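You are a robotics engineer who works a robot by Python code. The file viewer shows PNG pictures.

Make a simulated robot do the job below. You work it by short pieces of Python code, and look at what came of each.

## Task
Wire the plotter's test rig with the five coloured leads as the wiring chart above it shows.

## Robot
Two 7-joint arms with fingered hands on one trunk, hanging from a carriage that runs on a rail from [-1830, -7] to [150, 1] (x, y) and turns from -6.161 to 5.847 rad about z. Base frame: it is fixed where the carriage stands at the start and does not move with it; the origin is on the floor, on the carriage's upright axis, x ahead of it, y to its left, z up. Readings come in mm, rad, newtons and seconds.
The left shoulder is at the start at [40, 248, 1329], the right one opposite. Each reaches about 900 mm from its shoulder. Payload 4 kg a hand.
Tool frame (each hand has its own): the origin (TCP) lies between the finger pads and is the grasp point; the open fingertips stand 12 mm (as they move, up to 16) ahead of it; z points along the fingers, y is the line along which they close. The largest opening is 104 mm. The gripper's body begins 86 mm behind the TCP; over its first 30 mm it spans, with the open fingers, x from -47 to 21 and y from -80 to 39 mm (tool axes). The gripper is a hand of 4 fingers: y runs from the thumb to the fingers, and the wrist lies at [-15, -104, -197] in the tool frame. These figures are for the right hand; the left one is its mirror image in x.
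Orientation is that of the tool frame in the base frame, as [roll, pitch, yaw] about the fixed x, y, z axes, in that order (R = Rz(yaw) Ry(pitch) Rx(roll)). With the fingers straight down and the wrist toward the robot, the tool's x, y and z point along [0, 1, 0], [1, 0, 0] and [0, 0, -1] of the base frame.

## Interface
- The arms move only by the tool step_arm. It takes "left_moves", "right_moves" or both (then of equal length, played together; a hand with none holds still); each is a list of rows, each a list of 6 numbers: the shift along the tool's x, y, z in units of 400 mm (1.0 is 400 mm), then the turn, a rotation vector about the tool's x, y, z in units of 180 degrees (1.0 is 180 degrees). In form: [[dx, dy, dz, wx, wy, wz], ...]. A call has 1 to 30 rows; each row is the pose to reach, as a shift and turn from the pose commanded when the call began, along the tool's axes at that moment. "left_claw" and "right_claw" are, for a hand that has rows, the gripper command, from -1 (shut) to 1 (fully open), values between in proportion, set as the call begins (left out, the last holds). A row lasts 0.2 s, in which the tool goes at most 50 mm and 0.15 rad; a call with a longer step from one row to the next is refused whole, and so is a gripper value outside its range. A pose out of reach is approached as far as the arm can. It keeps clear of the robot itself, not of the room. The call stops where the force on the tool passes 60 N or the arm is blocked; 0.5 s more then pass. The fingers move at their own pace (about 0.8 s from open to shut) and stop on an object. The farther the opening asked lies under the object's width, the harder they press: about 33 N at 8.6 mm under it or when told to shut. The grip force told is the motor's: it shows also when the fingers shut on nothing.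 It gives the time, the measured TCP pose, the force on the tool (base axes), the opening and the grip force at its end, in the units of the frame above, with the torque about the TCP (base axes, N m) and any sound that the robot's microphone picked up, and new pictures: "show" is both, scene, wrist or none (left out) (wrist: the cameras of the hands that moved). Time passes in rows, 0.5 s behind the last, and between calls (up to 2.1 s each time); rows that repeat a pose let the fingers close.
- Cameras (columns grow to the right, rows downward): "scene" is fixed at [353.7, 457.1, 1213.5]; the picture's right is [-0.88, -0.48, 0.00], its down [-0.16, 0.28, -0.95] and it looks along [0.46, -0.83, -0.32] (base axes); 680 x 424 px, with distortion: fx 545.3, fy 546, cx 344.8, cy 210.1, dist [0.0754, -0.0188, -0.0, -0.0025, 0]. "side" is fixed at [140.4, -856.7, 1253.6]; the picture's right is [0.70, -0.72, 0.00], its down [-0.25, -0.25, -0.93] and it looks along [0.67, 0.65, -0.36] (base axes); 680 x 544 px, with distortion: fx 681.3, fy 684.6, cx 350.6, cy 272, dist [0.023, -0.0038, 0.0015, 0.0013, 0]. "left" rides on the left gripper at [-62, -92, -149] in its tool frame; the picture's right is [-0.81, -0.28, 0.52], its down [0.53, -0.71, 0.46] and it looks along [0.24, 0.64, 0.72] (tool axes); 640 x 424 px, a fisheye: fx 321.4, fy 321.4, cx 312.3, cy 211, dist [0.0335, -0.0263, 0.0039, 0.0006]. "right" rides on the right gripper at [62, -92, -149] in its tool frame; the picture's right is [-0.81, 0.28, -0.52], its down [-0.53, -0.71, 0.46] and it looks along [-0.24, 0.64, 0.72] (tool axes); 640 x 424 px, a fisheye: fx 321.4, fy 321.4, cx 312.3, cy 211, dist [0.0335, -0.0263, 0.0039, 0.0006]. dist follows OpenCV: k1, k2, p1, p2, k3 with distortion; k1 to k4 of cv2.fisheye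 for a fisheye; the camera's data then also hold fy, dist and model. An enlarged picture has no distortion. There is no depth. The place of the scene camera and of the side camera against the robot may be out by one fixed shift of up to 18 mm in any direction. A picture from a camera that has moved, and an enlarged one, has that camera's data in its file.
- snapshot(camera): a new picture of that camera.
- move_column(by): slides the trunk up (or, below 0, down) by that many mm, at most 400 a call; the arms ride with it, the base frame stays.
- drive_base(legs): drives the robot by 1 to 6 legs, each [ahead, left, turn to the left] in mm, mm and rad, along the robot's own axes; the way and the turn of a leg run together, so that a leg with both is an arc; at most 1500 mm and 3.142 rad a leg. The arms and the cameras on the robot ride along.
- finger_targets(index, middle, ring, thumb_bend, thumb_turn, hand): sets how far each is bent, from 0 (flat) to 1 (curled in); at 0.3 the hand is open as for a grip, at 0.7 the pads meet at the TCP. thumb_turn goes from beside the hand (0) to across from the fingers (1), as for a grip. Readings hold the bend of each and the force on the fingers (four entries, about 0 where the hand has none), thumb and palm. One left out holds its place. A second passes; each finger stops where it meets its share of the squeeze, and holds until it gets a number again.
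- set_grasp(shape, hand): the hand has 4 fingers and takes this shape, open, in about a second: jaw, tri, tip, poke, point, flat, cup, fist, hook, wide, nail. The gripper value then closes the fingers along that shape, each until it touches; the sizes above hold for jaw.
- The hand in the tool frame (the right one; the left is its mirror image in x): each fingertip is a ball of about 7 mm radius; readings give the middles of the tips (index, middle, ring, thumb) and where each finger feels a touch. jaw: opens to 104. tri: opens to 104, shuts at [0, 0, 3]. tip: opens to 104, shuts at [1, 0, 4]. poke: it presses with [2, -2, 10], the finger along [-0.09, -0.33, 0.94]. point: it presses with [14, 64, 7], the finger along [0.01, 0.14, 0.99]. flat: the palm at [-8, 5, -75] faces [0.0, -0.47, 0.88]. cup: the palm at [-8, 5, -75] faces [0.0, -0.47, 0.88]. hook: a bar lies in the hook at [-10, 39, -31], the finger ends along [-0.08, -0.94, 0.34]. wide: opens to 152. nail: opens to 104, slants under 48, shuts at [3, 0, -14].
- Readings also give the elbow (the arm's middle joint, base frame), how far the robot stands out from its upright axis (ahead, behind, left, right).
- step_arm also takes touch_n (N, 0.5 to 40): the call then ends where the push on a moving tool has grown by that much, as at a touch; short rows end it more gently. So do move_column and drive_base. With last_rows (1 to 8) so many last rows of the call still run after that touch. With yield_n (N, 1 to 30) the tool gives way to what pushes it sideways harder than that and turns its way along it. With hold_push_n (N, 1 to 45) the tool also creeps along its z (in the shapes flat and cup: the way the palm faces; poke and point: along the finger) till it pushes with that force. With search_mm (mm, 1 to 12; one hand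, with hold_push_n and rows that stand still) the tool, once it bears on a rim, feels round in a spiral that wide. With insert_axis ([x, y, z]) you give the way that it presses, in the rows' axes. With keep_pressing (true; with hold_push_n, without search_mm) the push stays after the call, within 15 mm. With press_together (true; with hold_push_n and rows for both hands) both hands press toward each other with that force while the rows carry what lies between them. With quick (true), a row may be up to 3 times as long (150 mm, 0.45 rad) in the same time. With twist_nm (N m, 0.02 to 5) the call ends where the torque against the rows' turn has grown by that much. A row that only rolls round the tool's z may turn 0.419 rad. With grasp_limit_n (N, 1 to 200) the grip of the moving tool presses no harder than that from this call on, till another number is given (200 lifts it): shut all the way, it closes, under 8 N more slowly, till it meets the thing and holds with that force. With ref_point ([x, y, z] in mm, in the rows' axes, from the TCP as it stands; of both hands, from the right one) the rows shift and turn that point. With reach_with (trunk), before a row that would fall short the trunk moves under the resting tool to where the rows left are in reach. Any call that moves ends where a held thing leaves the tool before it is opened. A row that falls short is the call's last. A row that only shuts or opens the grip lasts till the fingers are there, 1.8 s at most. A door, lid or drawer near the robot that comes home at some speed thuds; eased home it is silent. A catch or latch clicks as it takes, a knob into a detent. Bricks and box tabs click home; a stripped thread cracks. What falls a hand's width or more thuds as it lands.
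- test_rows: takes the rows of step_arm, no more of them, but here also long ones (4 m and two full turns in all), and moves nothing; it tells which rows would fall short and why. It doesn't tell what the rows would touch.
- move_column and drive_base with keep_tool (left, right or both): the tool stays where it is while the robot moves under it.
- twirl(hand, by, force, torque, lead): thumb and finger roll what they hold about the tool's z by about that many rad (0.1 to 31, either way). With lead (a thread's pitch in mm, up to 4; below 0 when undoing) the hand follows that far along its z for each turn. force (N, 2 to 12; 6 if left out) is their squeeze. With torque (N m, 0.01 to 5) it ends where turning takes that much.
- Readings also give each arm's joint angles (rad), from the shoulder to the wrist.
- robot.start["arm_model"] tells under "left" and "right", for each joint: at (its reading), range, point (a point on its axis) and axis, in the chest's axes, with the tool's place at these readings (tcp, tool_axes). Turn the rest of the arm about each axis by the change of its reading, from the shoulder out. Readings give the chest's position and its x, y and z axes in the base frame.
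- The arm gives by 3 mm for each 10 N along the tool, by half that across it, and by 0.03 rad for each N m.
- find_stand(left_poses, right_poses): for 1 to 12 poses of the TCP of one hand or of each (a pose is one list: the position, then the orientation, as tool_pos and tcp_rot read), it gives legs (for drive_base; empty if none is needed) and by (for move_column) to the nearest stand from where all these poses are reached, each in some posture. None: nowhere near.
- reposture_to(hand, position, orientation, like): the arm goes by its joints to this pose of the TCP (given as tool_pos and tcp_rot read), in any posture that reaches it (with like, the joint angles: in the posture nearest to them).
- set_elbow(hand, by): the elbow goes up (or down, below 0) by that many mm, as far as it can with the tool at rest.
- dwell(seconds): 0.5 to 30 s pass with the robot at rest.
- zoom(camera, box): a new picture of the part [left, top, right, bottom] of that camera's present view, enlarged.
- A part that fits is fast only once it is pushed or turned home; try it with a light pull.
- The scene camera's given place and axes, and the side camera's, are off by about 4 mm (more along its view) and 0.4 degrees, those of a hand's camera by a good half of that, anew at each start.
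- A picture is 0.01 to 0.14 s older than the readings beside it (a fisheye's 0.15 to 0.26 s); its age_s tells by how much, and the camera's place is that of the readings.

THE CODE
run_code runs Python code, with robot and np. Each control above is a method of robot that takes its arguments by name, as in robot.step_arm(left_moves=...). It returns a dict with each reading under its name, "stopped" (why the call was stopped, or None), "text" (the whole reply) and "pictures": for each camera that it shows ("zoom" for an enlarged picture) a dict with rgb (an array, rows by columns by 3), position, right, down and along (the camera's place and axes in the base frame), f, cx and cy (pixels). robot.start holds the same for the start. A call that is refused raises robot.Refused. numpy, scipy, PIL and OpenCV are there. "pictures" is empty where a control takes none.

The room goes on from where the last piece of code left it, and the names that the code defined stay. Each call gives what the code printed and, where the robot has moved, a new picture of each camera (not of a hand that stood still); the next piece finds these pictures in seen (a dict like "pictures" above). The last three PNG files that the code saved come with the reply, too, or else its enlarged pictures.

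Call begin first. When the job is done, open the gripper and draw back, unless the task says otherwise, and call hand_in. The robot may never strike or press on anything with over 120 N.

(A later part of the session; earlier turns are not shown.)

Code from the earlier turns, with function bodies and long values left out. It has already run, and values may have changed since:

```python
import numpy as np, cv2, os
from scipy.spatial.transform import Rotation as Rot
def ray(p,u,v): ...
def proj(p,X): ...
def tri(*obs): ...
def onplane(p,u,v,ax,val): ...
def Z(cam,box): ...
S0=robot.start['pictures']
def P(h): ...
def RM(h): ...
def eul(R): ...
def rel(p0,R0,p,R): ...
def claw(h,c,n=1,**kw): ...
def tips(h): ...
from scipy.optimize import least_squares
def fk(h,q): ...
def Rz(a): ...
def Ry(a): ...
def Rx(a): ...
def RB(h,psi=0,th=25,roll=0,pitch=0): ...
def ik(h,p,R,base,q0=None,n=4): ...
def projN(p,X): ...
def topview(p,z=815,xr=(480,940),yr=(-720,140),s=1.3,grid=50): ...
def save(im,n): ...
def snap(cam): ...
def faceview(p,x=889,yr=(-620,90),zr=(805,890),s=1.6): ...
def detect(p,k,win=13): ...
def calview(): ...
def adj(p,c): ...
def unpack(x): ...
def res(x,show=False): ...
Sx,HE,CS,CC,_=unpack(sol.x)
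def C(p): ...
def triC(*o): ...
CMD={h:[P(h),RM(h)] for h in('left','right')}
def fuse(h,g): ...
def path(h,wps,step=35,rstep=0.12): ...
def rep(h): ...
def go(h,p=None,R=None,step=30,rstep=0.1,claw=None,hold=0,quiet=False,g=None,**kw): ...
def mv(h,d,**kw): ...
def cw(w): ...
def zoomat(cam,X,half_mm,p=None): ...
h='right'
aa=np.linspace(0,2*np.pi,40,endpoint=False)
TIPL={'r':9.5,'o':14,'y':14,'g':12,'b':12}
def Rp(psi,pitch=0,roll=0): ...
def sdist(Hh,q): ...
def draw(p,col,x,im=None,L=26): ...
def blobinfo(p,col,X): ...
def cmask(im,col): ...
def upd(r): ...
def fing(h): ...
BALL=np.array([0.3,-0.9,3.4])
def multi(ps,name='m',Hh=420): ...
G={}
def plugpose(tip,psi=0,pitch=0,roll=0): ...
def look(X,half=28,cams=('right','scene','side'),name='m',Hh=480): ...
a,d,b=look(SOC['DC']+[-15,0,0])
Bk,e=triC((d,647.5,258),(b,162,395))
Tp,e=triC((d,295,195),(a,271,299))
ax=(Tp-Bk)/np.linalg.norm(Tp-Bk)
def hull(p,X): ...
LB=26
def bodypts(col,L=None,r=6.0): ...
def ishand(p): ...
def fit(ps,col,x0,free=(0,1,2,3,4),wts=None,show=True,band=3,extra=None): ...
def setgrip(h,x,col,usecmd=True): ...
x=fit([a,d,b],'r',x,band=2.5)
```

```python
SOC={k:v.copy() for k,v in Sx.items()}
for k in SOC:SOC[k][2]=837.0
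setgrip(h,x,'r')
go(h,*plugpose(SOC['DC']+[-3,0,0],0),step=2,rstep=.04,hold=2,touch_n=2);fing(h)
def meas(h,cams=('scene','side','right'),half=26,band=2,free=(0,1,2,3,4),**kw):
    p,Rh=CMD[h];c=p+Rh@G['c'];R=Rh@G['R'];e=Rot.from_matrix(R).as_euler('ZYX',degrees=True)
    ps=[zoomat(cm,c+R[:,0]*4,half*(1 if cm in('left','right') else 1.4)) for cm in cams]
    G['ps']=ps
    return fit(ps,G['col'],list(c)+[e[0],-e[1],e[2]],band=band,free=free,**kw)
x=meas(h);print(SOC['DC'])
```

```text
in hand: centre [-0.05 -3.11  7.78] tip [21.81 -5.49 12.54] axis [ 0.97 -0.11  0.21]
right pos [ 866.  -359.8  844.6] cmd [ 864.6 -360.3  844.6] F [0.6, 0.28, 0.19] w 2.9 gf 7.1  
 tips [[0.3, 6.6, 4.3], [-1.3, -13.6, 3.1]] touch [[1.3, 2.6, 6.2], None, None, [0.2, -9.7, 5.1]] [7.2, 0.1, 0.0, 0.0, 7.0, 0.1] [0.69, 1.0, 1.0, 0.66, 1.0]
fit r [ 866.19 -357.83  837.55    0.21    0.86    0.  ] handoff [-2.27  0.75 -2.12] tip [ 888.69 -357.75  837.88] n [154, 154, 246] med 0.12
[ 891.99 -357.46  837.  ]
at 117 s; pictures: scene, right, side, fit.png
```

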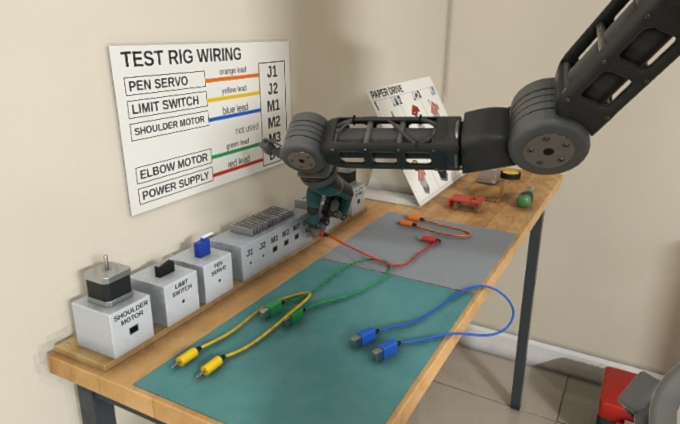

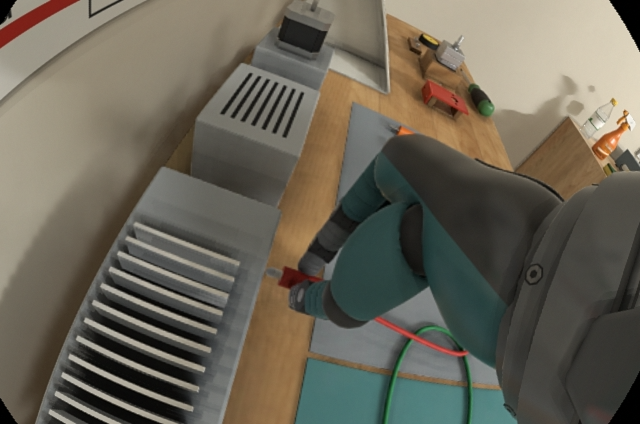

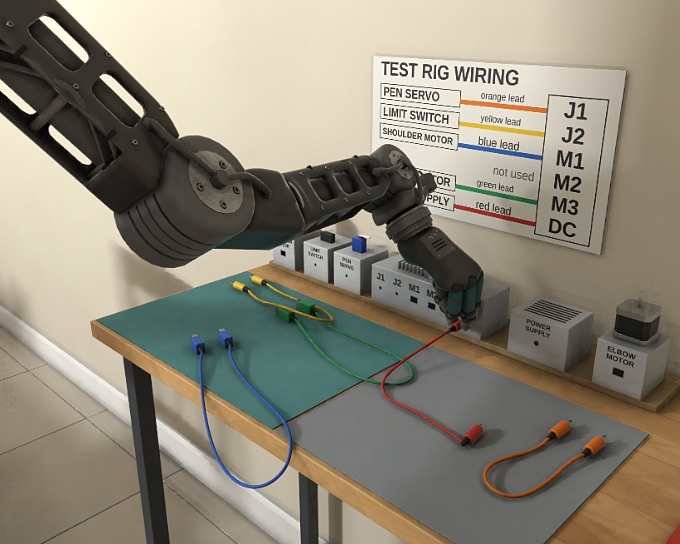

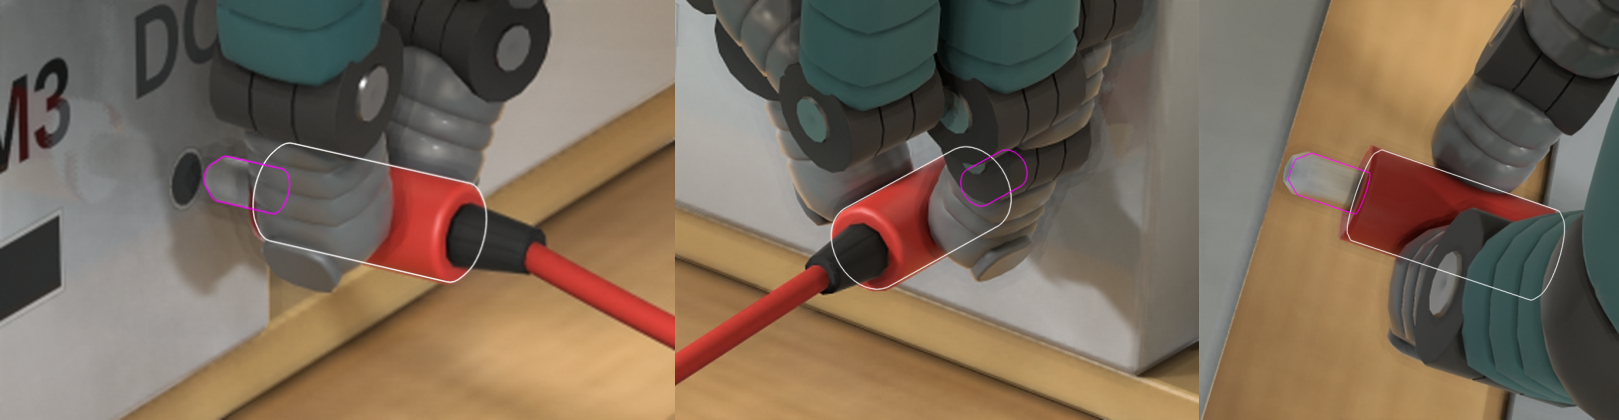

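```python
setgrip(h,x,'r')
mv(h,[0,0.2,-0.6],hold=1)
mv(h,[7,0,0],step=1,hold=2,touch_n=4);fing(h)
x=meas(h)
```

```text
in hand: centre [-0.18 -2.71  7.19] tip [21.74 -5.17 11.62] axis [ 0.97 -0.11  0.2 ]
right pos [ 865.7 -359.9  842.7] cmd [ 864.6 -360.1  844. ] F [1.6, 0.1, -0.2] w 2.9 gf 7.3  
right pos [ 870.4 -361.6  842.4] cmd [ 870.4 -360.1  844. ] F [-0.7, 0.5, -0.6] w 0.2 gf 6.2 STOP: stopped in row 6 (right hand): the held thing left the tool; the commanded pose is now the measured one 
 tips [[2.2, 3.9, 4.4], [-0.4, -8.3, 4.2]] touch None [0.0, 0.1, 0.1, 0.1, 0.0, 0.0] [0.69, 0.93, 0.95, 0.7, 1.0]
fit r [ 872.03 -357.63  836.95    0.21    0.86    0.  ] handoff [0. 0. 0.] tip [ 894.53 -357.55  837.28] n [0, 0, 0] med 0.0
at 119 s; pictures: scene, right, side, fit.png
```

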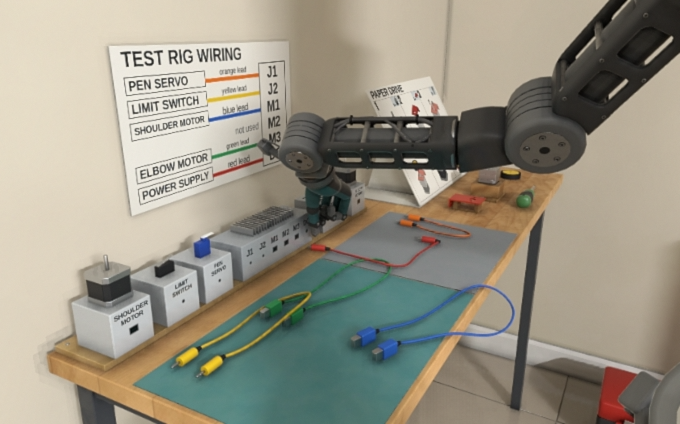

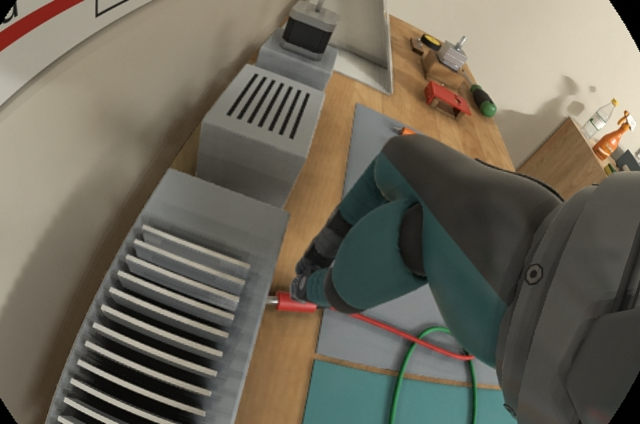

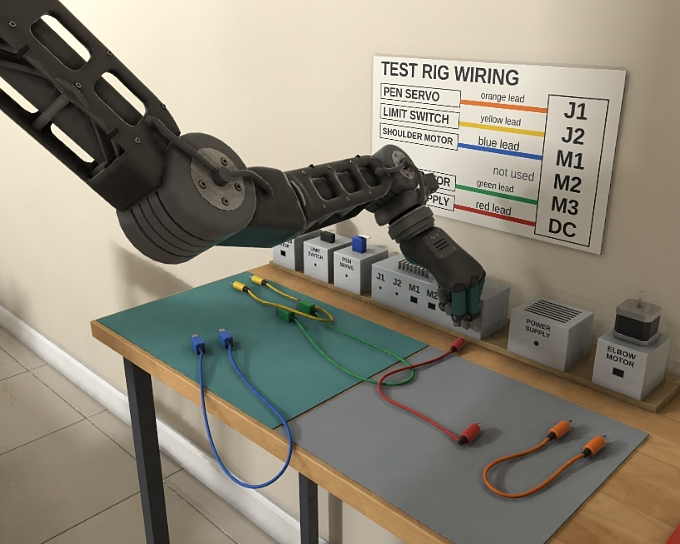

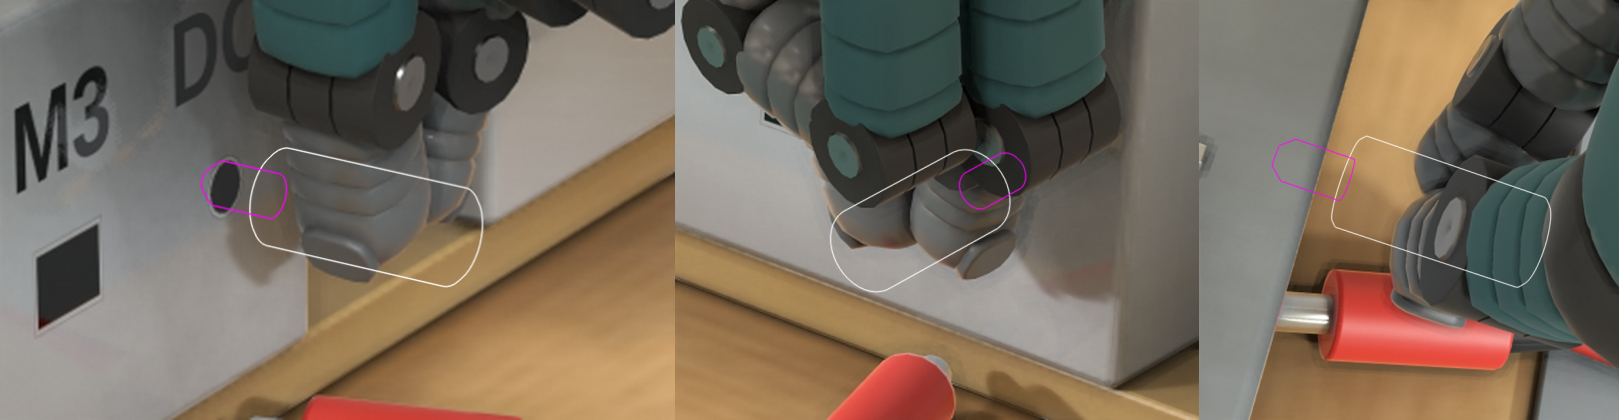

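```python
go(h,[835,-350,865],RB(h,10,25),claw=cw(22),grasp_limit_n=200,hold=2)
c=np.array([858,-360,807])
a,d,b=look(c,38)
for p in(d,b,a):
    try:
        uv=blobinfo(p,'r',c)[0];print(onplane(C(p),*uv,2,807.5))
    except Exception as e:print(e)
```

```text
right pos [ 833.7 -349.8  864.8] cmd [ 834.7 -350.   865. ] F [-0.14, 0.44, 0.14] w 21.2 gf 0.2  
[ 866.08 -356.94  807.5 ]
[ 870.79 -356.02  807.5 ]
[ 866.47 -355.16  807.5 ]
at 120 s; pictures: scene, right, side, m.png
```

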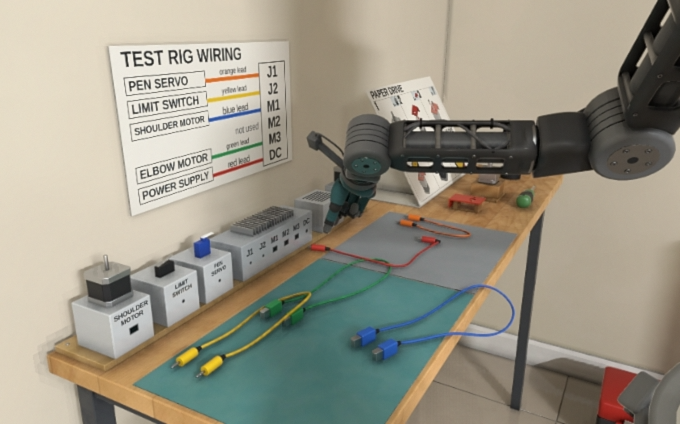

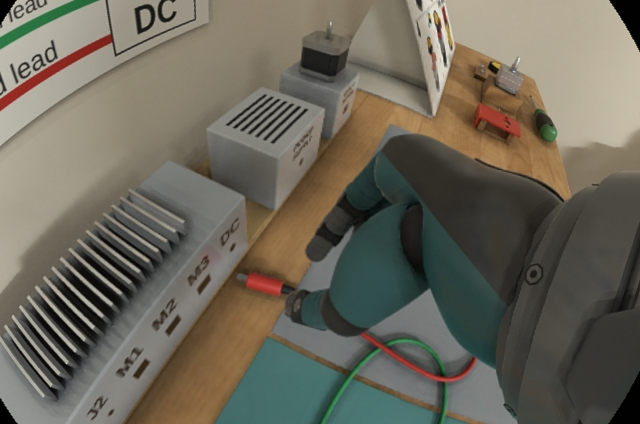

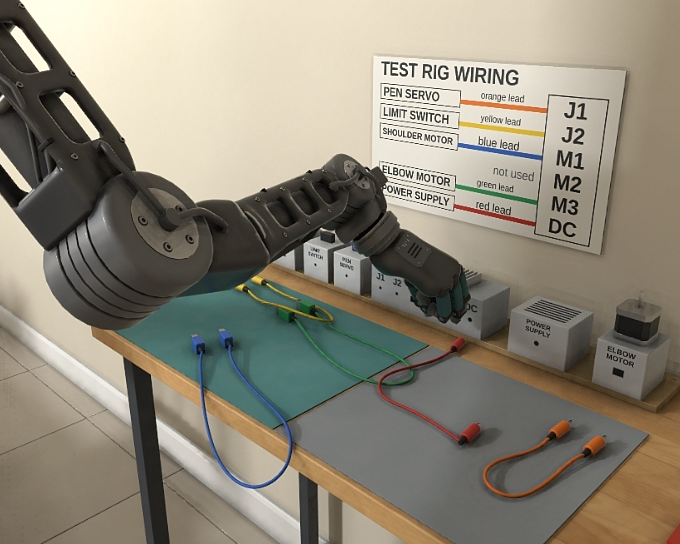

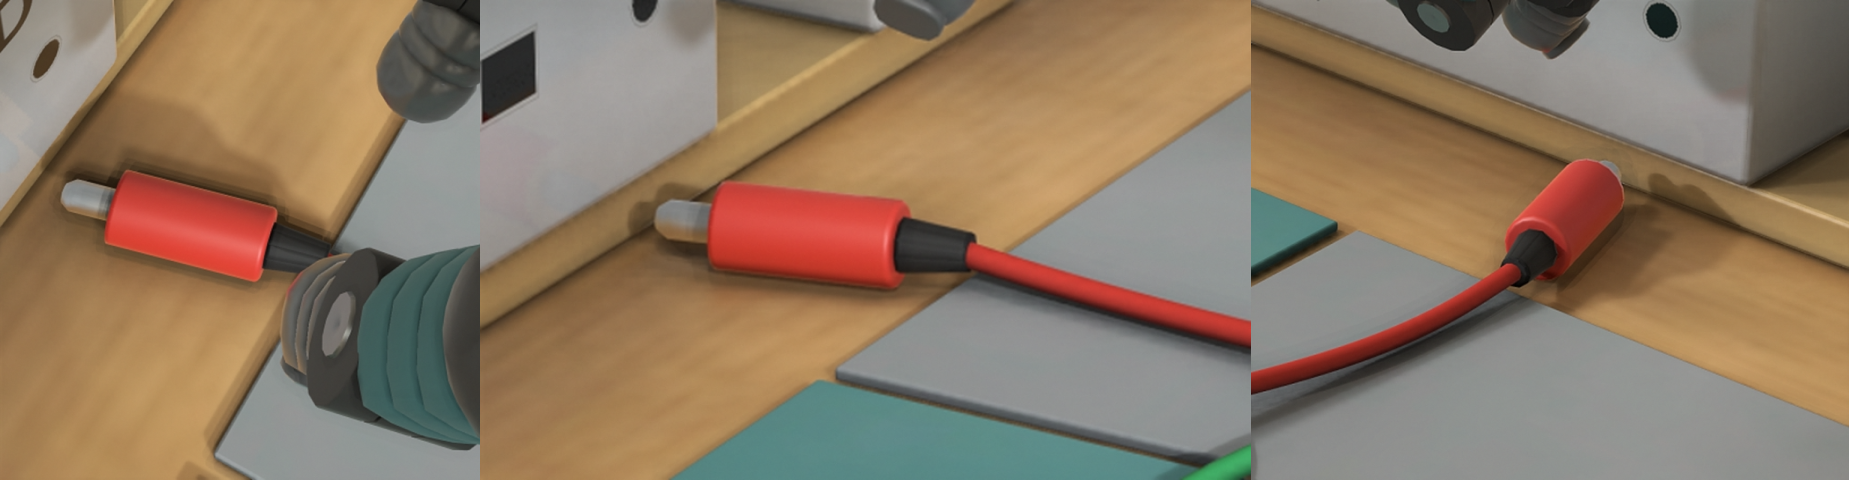

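```python
x=fit([d,b,a],'r',[867.5,-356.5,807.5,15,0,0],band=3,show=False)
print('grey corner',triC((d,314.5,328.6),(b,121.5,261)));print('teal corner',triC((d,300.4,336.6),(b,98.8,256.5)))
print('box corner',triC((d,208.5,112),(b,565,209)))
e1=zoomat('side',[890,-620,808],25);e2=zoomat('scene',[890,95,808],25);e3=zoomat('side',[890,-400,808],25)
multi([e1,e2,e3])
```

```text
fit r [ 865.67 -357.33  807.4    14.39    0.43    0.  ] handoff [-0.02  2.93  2.16] tip [ 887.47 -351.74  807.57] n [214, 166, 294] med 0.07
grey corner (array([ 843.69, -328.85,  802.59]), [0.41, 0.41])
teal corner (array([ 843.47, -324.82,  802.44]), [0.02, 0.02])
box corner (array([ 893.  , -376.9 ,  811.07]), [0.15, 0.15])
at 120 s; pictures: m.png
```

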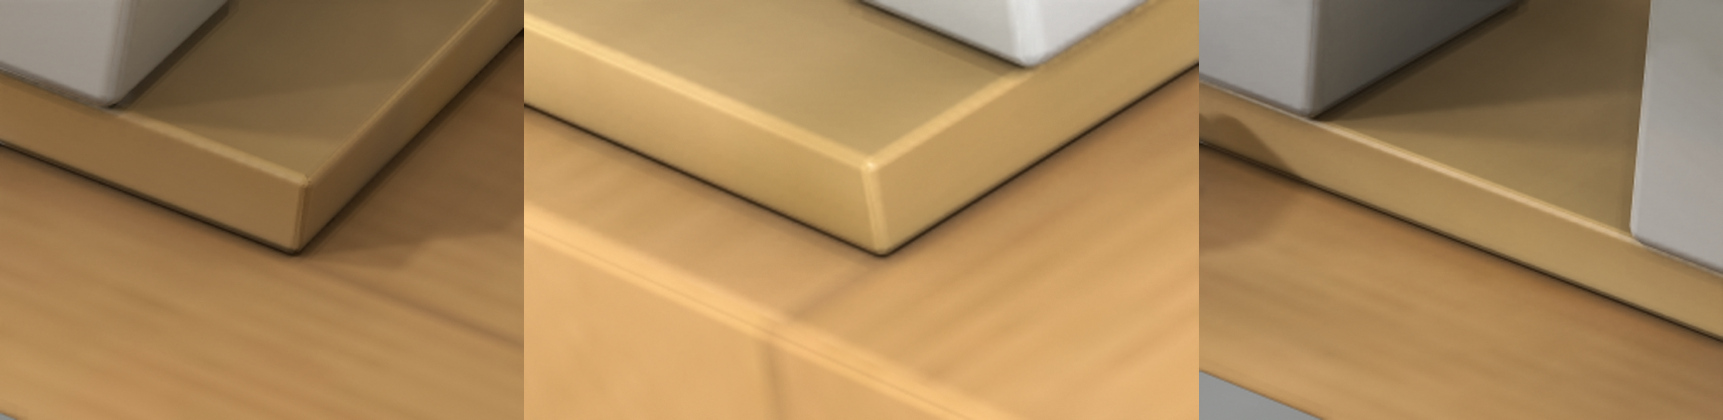

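```python
OFF=np.array([-1.3,1.0,-1.3])  # fixed-camera frame -> arm frame
TAB=800.3;MAT=801.7
def pick(h,x,col,floor,th=12,roll=3,back=0.5,w=20,lim=6,push=2.5,lift=20,above=25):
    ax=Rp(x[3])[:,0];R=RB(h,x[3],th,roll if h=='right' else -roll)
    c=np.array([x[0]+OFF[0],x[1]+OFF[1],floor+9])-back*ax;B=BALL*([1,1,1] if h=='right' else [-1,1,1])
    go(h,c-R@B+[0,0,above],R,claw=cw(w),grasp_limit_n=200,quiet=True)
    r=go(h,c-R@B+[0,0,3.5],R,step=5,hold=1,touch_n=4)
    if r['stopped']:fing(h);return False
    r=mv(h,[0,0,-7],step=0.7,touch_n=2);fing(h)
    r=go(h,claw=-1,hold=6,grasp_limit_n=lim,hold_push_n=push);fing(h)
    G['col']=col;G['R']=CMD[h][1].T@Rp(*x[3:6]);G['c']=CMD[h][1].T@(x[:3]-CMD[h][0]);G['tip']=G['c']+G['R'][:,0]*(LB/2+TIPL[col])
    if lift: r=mv(h,[0,0,lift],step=4,hold=1);fing(h)
    return not r['stopped']
ok=pick(h,x,'r',TAB)
if ok:
    x=meas(h,band=3.5);setgrip(h,x,'r')
```

```text
right pos [ 862.7 -357.8  815.5] cmd [ 863.2 -357.7  816. ] F [0.2, -0.9, -0.7] w 20.5 gf 0.1  
right pos [ 863.4 -358.1  813.4] cmd [ 863.2 -357.7  813.4] F [0.6, 0.6, 0.7] w 20.5 gf 0.0 STOP: stopped in row 6 (right hand): the force on the tool changed by as much as was asked; the commanded pose now lies on the row's line, as far along as the tool got 
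 tips [[0.7, 17.2, 4.0], [0.2, -19.4, 3.3]] touch [[-3.8, 18.5, 11.8], None, None, None] [0.7, 0.1, 0.1, 0.0, 0.1, 0.0] [0.61, 0.93, 0.95, 0.62, 1.0]
right pos [ 863.6 -357.7  812.9] cmd [ 863.6 -357.7  812.9] F [-0.35, -0.28, 2.66] w 6.9 gf 6.1  
 tips [[0.7, 9.0, 3.9], [-0.2, -12.1, 2.6]] touch [[0.3, 4.6, 6.2], None, None, [0.5, -6.7, 3.1]] [6.2, 0.0, 0.1, 0.0, 6.1, 0.1] [0.67, 1.0, 1.0, 0.66, 1.0]
right pos [ 863.6 -357.7  830.8] cmd [ 863.6 -357.7  832.9] F [-0.7, 0.1, 0.1] w 6.8 gf 6.3  
 tips [[0.7, 9.0, 3.9], [-0.2, -12.1, 2.6]] touch [[0.8, 4.5, 6.1], None, None, [0.2, -7.5, 4.6]] [5.3, 0.0, 0.1, 0.0, 5.3, 0.1] [0.67, 1.0, 1.0, 0.66, 1.0]
fit r [ 865.18 -356.27  825.69   15.74    0.22    0.  ] handoff [-1.82  1.65 -0.17] tip [ 886.83 -350.17  825.78] n [175, 172, 275] med 0.13
in hand: centre [ 0.32 -0.62  7.48] tip [22.33 -1.17 12.13] axis [ 0.98 -0.02  0.21]
at 129 s; pictures: scene, right, side, fit.png
```

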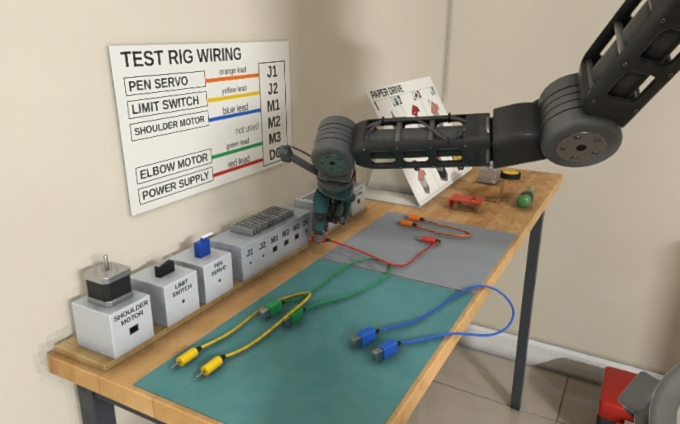

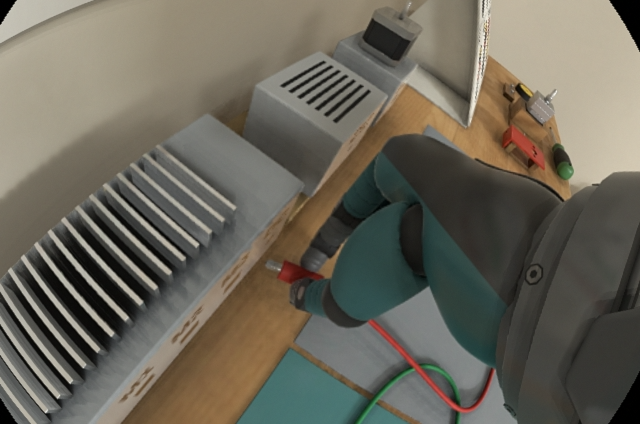

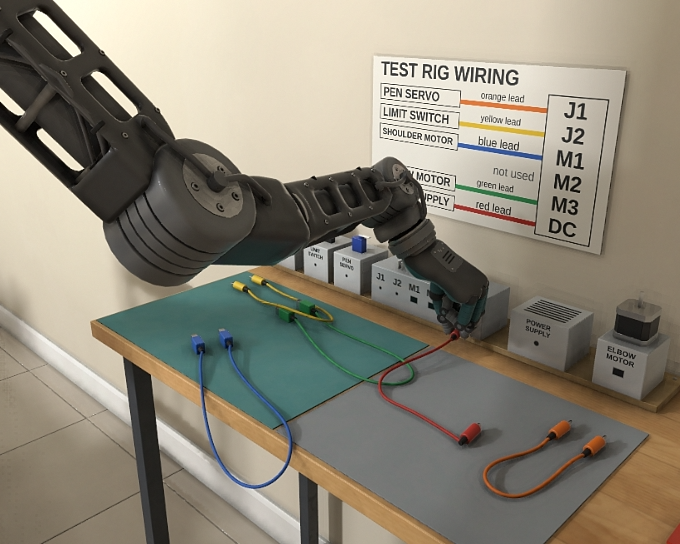

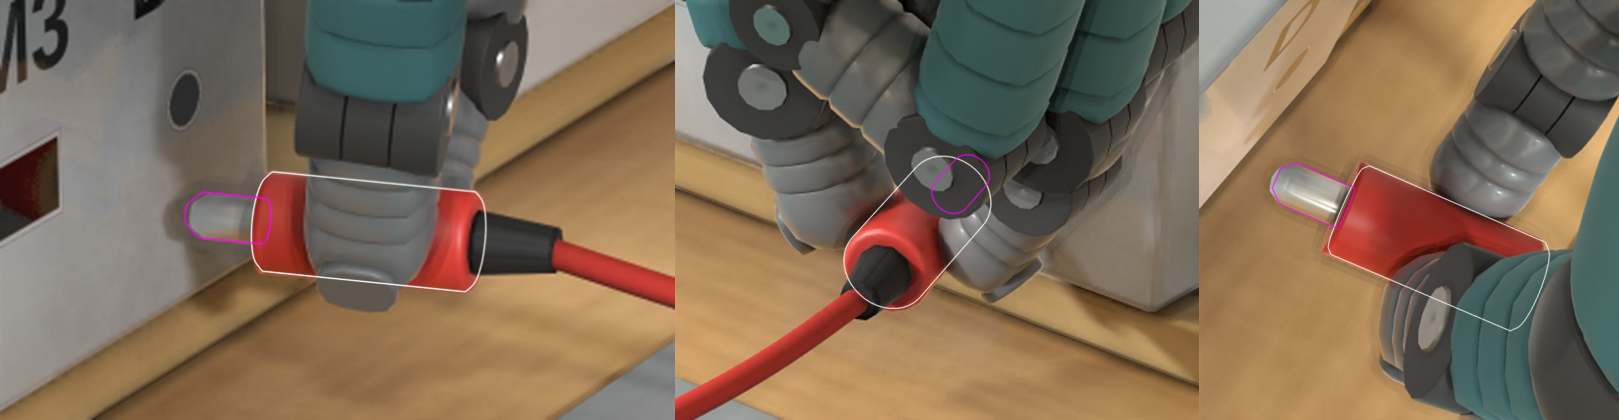

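```python
def prop(h,y,pitch=20,psi=0):
    a_=Rp(psi,pitch)[:,0];n_=Rp(psi,pitch)[:,2]
    tip=np.array([892.3,y,811.2])+(3.5+TIPL[G['col']])*a_+6*n_
    go(h,*plugpose(tip+[-20,0,12],psi,pitch,G.get('roll',3)),step=10,rstep=.07,quiet=True)
    r=go(h,*plugpose(tip+[0,0,5],psi,pitch,G.get('roll',3)),step=4,touch_n=3)
    if r['stopped']:return
    mv(h,[0,0,-5],step=.7,touch_n=1.2,hold=1);fing(h)
G['roll']=0
prop(h,-399)
claw(h,cw(16),5);rep(h);fing(h)
x=meas(h,band=3.5)
```

```text
right pos [ 877.3 -400.8  824.3] cmd [ 877.1 -399.9  824.7] F [0.4, -0.7, -0.2] w 6.9 gf 6.2  
right pos [ 877.1 -400.8  817.7] cmd [ 877.1 -399.9  819.7] F [-0.8, -1.5, 0.8] w 6.9 gf 6.1  
 tips [[0.7, 9.0, 3.9], [-0.2, -12.1, 2.6]] touch [[-0.1, 5.6, 6.1], None, None, [1.0, -7.4, 5.8]] [5.1, 0.0, 0.1, 0.0, 5.1, 0.1] [0.67, 1.0, 1.0, 0.66, 1.0]
right pos [ 876.9 -400.9  817.5] cmd [ 877.1 -399.9  819.7] F [0.03, 0.07, 0.09] w 16.7 gf 0.0  
 tips [[0.8, 15.5, 4.3], [-0.8, -16.0, 3.3]] touch None [0.0, 0.0, 0.1, 0.0, 0.0, 0.1] [0.62, 0.93, 0.95, 0.63, 1.0]
fit r [ 872.41 -386.71  819.84   -0.81   14.16   -0.  ] handoff [  9.28 -11.96  -7.75] tip [ 894.22 -387.02  825.34] n [118, 0, 332] med 0.06
at 137 s; pictures: scene, right, side, fit.png
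```

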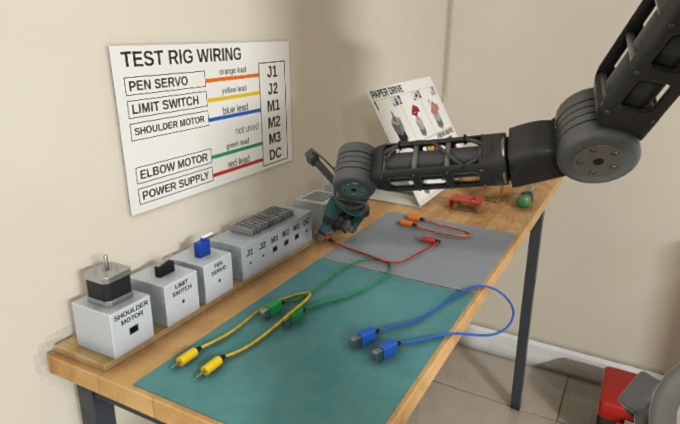

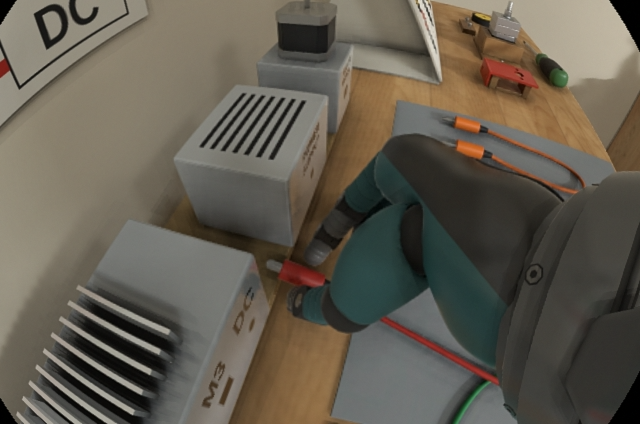

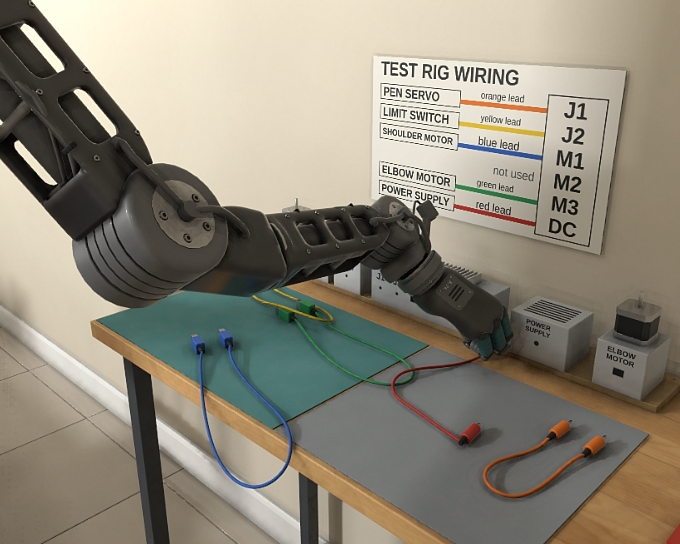

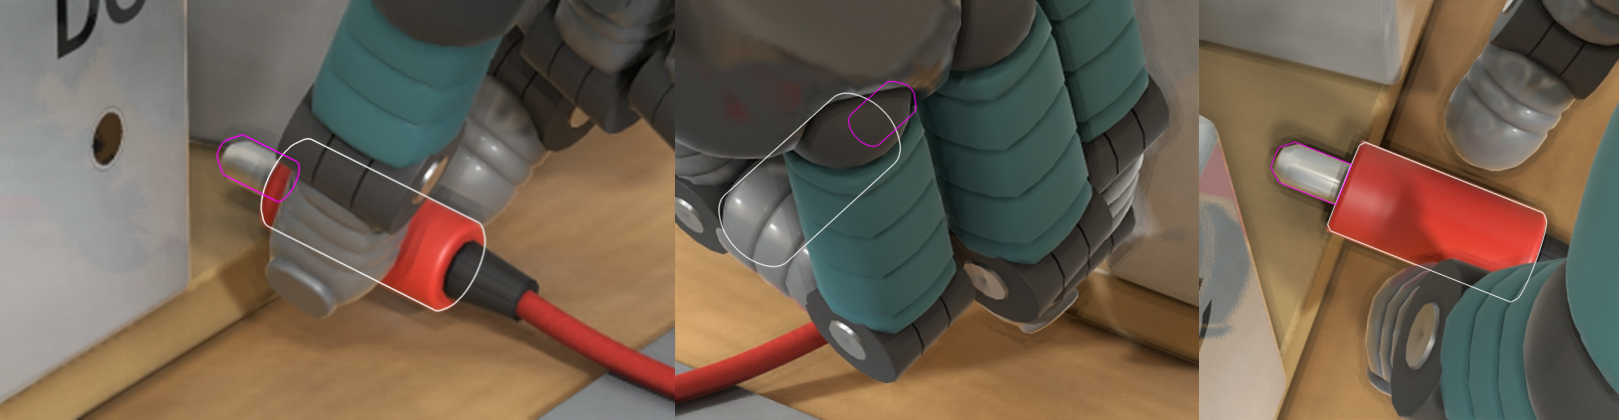

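```python
def fit(ps,col,x0,free=(0,1,2,3,4),wts=None,show=True,band=3,extra=None):
    B=bodypts(col);qs=[C(p) for p in ps];wts=wts or [1]*len(ps);hs=[ishand(p) for p in ps]
    x=np.r_[np.array(x0,float)[:6],OFF];xi=x.copy();free=list(free)+([6,7,8] if any(hs) and not all(hs) else [])
    cs=[]
    for p in ps:
        m=cmask(p['rgb'],col);cc,_=cv2.findContours(m,cv2.RETR_EXTERNAL,cv2.CHAIN_APPROX_NONE)
        c=np.concatenate([k[:,0,:] for k in cc]).astype(float) if cc else np.zeros((0,2));cs.append(c[::2])
    for bd,sc in((band,1.),(min(band,2),.5),(1.0,.25),(.6,.12)):
        sel=[];scl=[]
        for q,c,hh in zip(qs,cs,hs):
            s=((x[:3]-q['position'])@q['along'])/q['f'];d=sdist(hull(q,x[:3]+hh*x[6:]+B@Rp(*x[3:6]).T),c)*s if len(c) else np.zeros(0);sel.append(c[(d>-bd)&(d<max(bd,1.5))]);scl.append(s)
        def f(y):
            xx=x.copy();xx[free]=y;X=xx[:3]+B@Rp(*xx[3:6]).T
            r=[w*(sdist(hull(q,X+hh*xx[6:]),c)+.5)*s for q,c,s,w,hh in zip(qs,sel,scl,wts,hs) if len(c)]
            r=[np.where(k>0,k*1.5,k) for k in r];G['nres']=sum(len(k) for k in r)
            r.append(0.01*(y-xi[free]));r.append(np.tile((xx[6:]-OFF)*.03,60))
            if extra: r.append(extra(xx))
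            return np.concatenate(r)
        def J(y):
            return np.stack([(f(y+e*.03)-f(y-e*.03))/.06 for e in np.eye(len(y))],1)
        so=least_squares(f,x[free],J,loss='cauchy',f_scale=sc,max_nfev=30);x[free]=so.x
    tip=x[:3]+Rp(*x[3:6])[:,0]*(LB/2+TIPL[col])
    print('fit',col,x[:6],'handoff',x[6:],'tip',tip,'n',[len(s) for s in sel],'med',round(float(np.median(np.abs(so.fun[:max(1,G['nres'])]))),2))
    if show: multi([draw(p,col,x[:6]+hh*np.r_[x[6:],0,0,0]) for p,hh in zip(ps,hs)],'fit')
    return x[:6]
x=fit(G['ps'],'r',[880,-399,814,0,14,0],show=False)
fuse(h,0.8)
ball=CMD[h][0]+CMD[h][1]@BALL;dl=x[:3]+OFF-ball;print('plug-ball in plug axes',Rp(*x[3:]).T@dl)
mv(h,[0,0,-2.5],step=.7,touch_n=1.5,hold=1);fing(h)
go(h,claw=-1,hold=6,grasp_limit_n=10);fing(h)
mv(h,[-4,0,10],step=3,hold=1);fing(h)
go(h,claw=-1,hold=6,grasp_limit_n=20);fing(h)
G['R']=CMD[h][1].T@Rp(*x[3:6]);G['c']=BALL-OFF@CMD[h][1]
x=meas(h,band=3.5)
```

```text
fit r [ 880.6  -399.81  813.77   -0.68   14.3     0.  ] handoff [ 1.09  1.15 -1.64] tip [ 902.4  -400.06  819.33] n [121, 0, 332] med 0.07
plug-ball in plug axes [-0.4   0.86 -2.79]
right pos [ 875.5 -398.6  815.7] cmd [ 876.9 -400.7  815.4] F [-0.3, 0.6, 0.4] w 16.7 gf 0.0  
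 tips [[0.8, 15.5, 4.3], [-0.8, -16.0, 3.3]] touch None [0.0, 0.1, 0.1, 0.0, 0.0, 0.0] [0.62, 0.93, 0.95, 0.63, 1.0]
right pos [ 875.6 -398.5  815.8] cmd [ 876.9 -400.7  815.4] F [-0.09, -0.06, -0.05] w 7.7 gf 9.9  
 tips [[1.2, 9.6, 4.4], [0.1, -12.1, 3.4]] touch [[0.8, 5.2, 4.1], None, None, [0.2, -7.2, 4.3]] [8.8, 0.0, 0.1, 0.0, 8.7, 0.0] [0.68, 1.0, 1.0, 0.67, 1.0]
right pos [ 871.7 -400.1  825.6] cmd [ 872.9 -400.7  825.4] F [0.3, 0.1, -0.3] w 7.7 gf 9.8  
 tips [[1.5, 8.7, 3.6], [0.1, -12.1, 3.4]] touch [[1.1, 4.2, 4.5], None, None, [-0.1, -7.2, 5.0]] [8.8, 0.0, 0.1, 0.1, 8.6, 0.0] [0.68, 1.0, 1.0, 0.67, 1.0]
right pos [ 871.8 -400.   825.6] cmd [ 872.9 -400.7  825.4] F [0.01, -0.1, -0.27] w 5.7 gf 19.8  
 tips [[1.5, 8.7, 3.6], [-0.6, -10.8, 2.4]] touch [[1.2, 5.2, 5.4], None, None, [0.4, -6.3, 4.3]] [16.2, 0.1, 0.0, 0.0, 16.8, 0.0] [0.67, 1.0, 1.0, 0.67, 1.0]
fit r [ 878.48 -399.99  823.01    2.97   14.02   -0.  ] handoff [-0.3   2.02 -0.04] tip [ 900.28 -398.86  828.46] n [137, 39, 285] med 0.09
at 143 s; pictures: scene, right, side, fit.png
```

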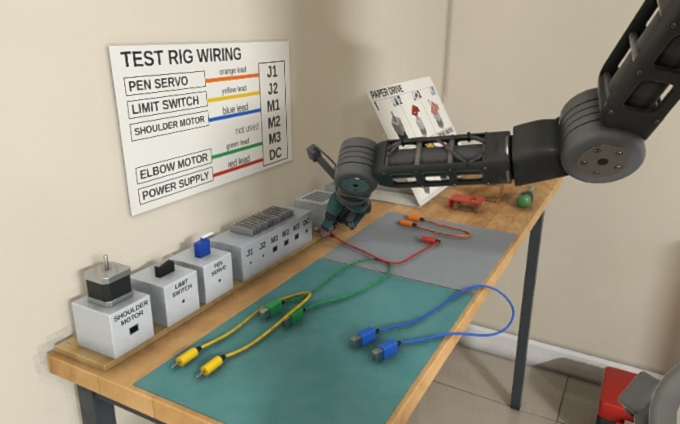

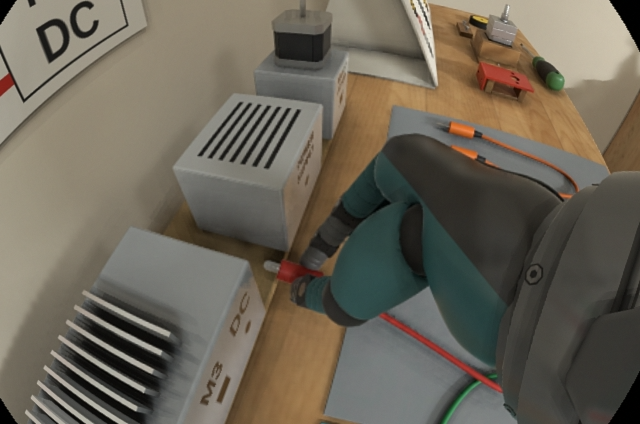

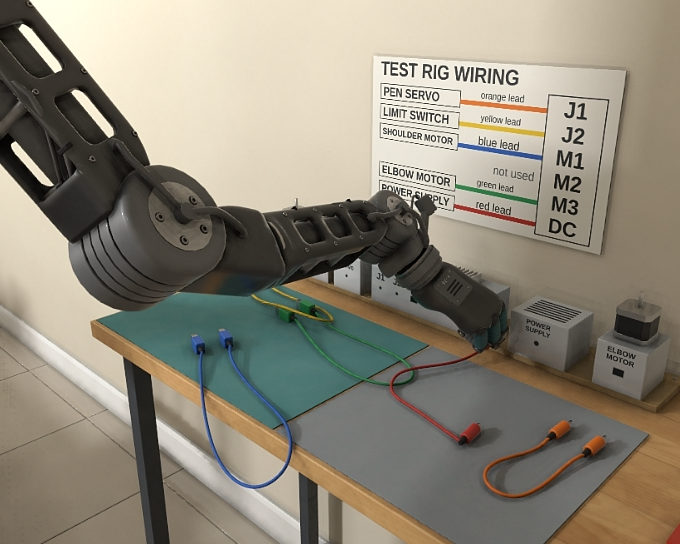

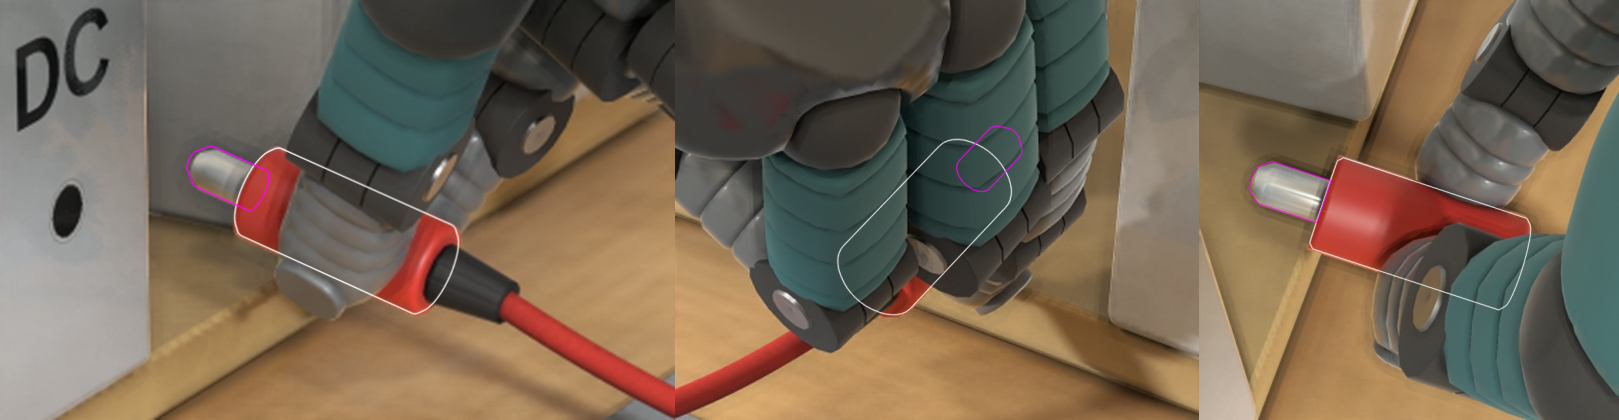

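```python
setgrip(h,x,'r')
mv(h,[-22,0,8],step=6,quiet=True)
go(h,*plugpose(SOC['DC']+[-14,0,0],0),step=8,rstep=.06,g=0)
go(h,*plugpose(SOC['DC']+[-5,0,0],0),step=3,hold=2,touch_n=2);fing(h)
x=meas(h,band=2.5);setgrip(h,x,'r')
go(h,*plugpose(SOC['DC']+[-2,0,0],0),step=1,rstep=.03,hold=2,touch_n=2)
x=meas(h,band=2.5);print(SOC['DC'])
```

```text
in hand: centre [ 3.4  -0.61  5.03] tip [24.76 -2.14 11.95] axis [ 0.95 -0.07  0.31]
right pos [ 849.2 -355.9  842. ] cmd [ 850.7 -357.9  840.7] F [0.0, -0.4, 0.4] w 5.9 gf 19.7  
right pos [ 860.3 -357.3  842.1] cmd [ 859.7 -357.9  840.7] F [-0.18, -0.14, -0.4] w 5.8 gf 20.0  
 tips [[2.2, 9.2, 4.1], [1.2, -10.0, 1.9]] touch [[0.5, 6.8, 5.7], None, None, [1.8, -6.1, 4.2]] [16.8, 0.2, 0.1, 0.0, 17.4, 0.0] [0.67, 1.0, 1.0, 0.67, 1.0]
fit r [ 864.98 -358.13  836.91   -4.63   -0.23    0.  ] handoff [-0.03  1.68 -1.37] tip [ 887.41 -359.95  836.82] n [159, 116, 262] med 0.09
in hand: centre [3.9  0.04 5.25] tip [25.29  0.32 12.21] axis [0.95 0.01 0.31]
right pos [ 860.9 -357.7  841.3] cmd [ 862.2 -357.6  840.8] F [0.02, 0.01, -0.55] w 5.8 gf 20.1  
fit r [ 866.74 -357.02  836.57    3.65    0.52    0.  ] handoff [-1.04  0.8  -2.56] tip [ 889.19 -355.59  836.77] n [163, 68, 258] med 0.07
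[ 891.99 -357.46  837.  ]
at 148 s; pictures: scene, right, side, fit.png
```

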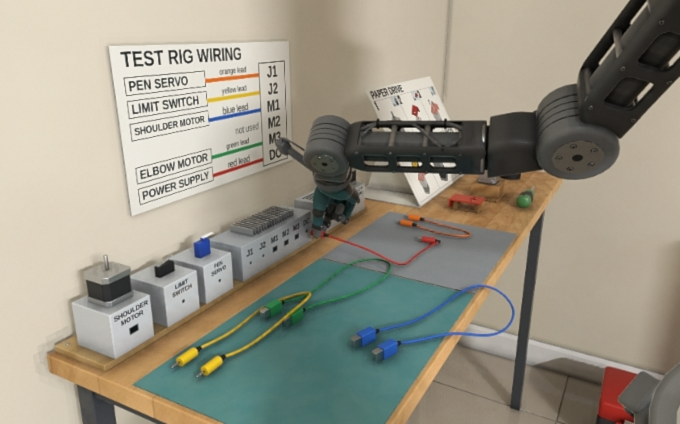

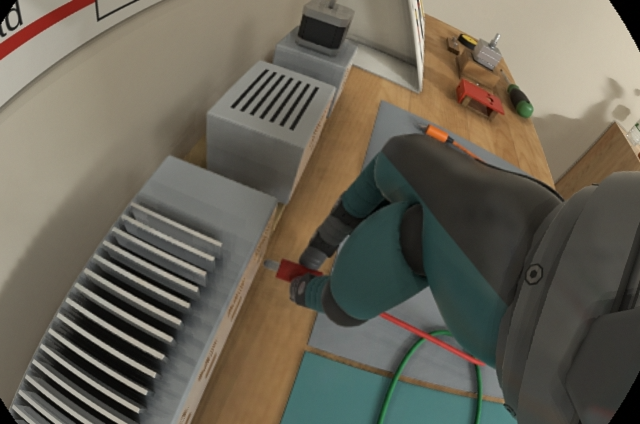

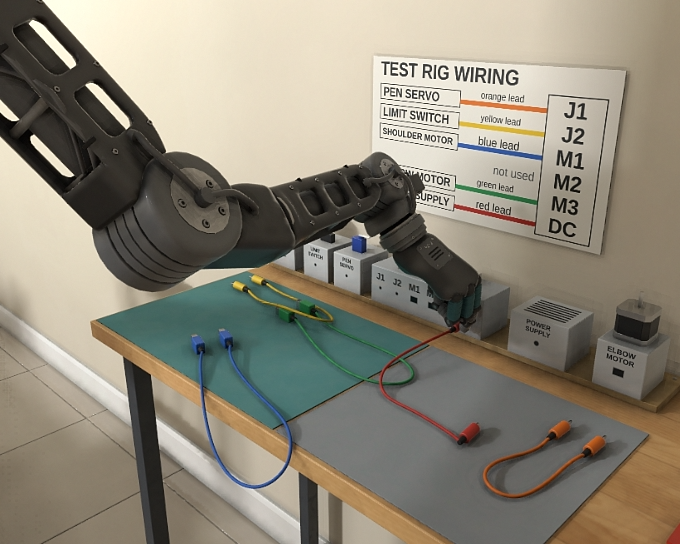

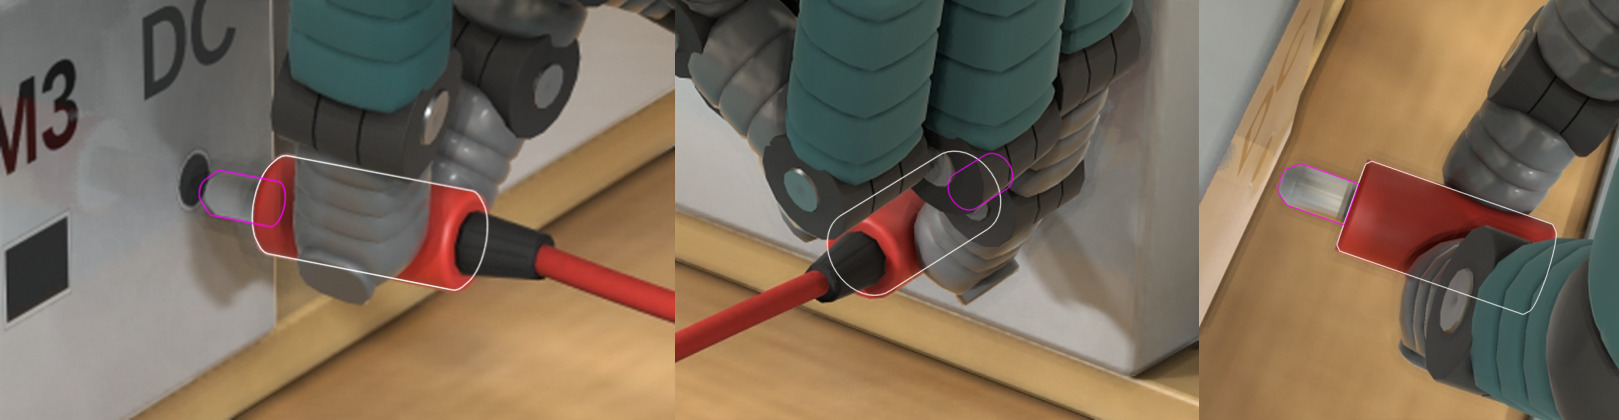

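```python
setgrip(h,x,'r')
go(h,*plugpose(SOC['DC']+[-2,0,0],2,0.3),step=1,rstep=.03,hold=2,touch_n=2)
x=meas(h,band=2.5);print(SOC['DC'])
```

```text
in hand: centre [ 3.05 -0.39  5.45] tip [24.47 -1.55 12.26] axis [ 0.95 -0.05  0.3 ]
right pos [ 862.9 -357.8  841.6] cmd [ 862.9 -358.7  841.1] F [0.03, 0.16, -0.56] w 5.8 gf 20.0  
fit r [ 867.47 -358.78  836.96    2.2     0.58   -0.  ] handoff [-0.44  1.54 -1.18] tip [ 889.95 -357.91  837.18] n [164, 102, 263] med 0.08
[ 891.99 -357.46  837.  ]
at 149 s; pictures: scene, side, fit.png
```

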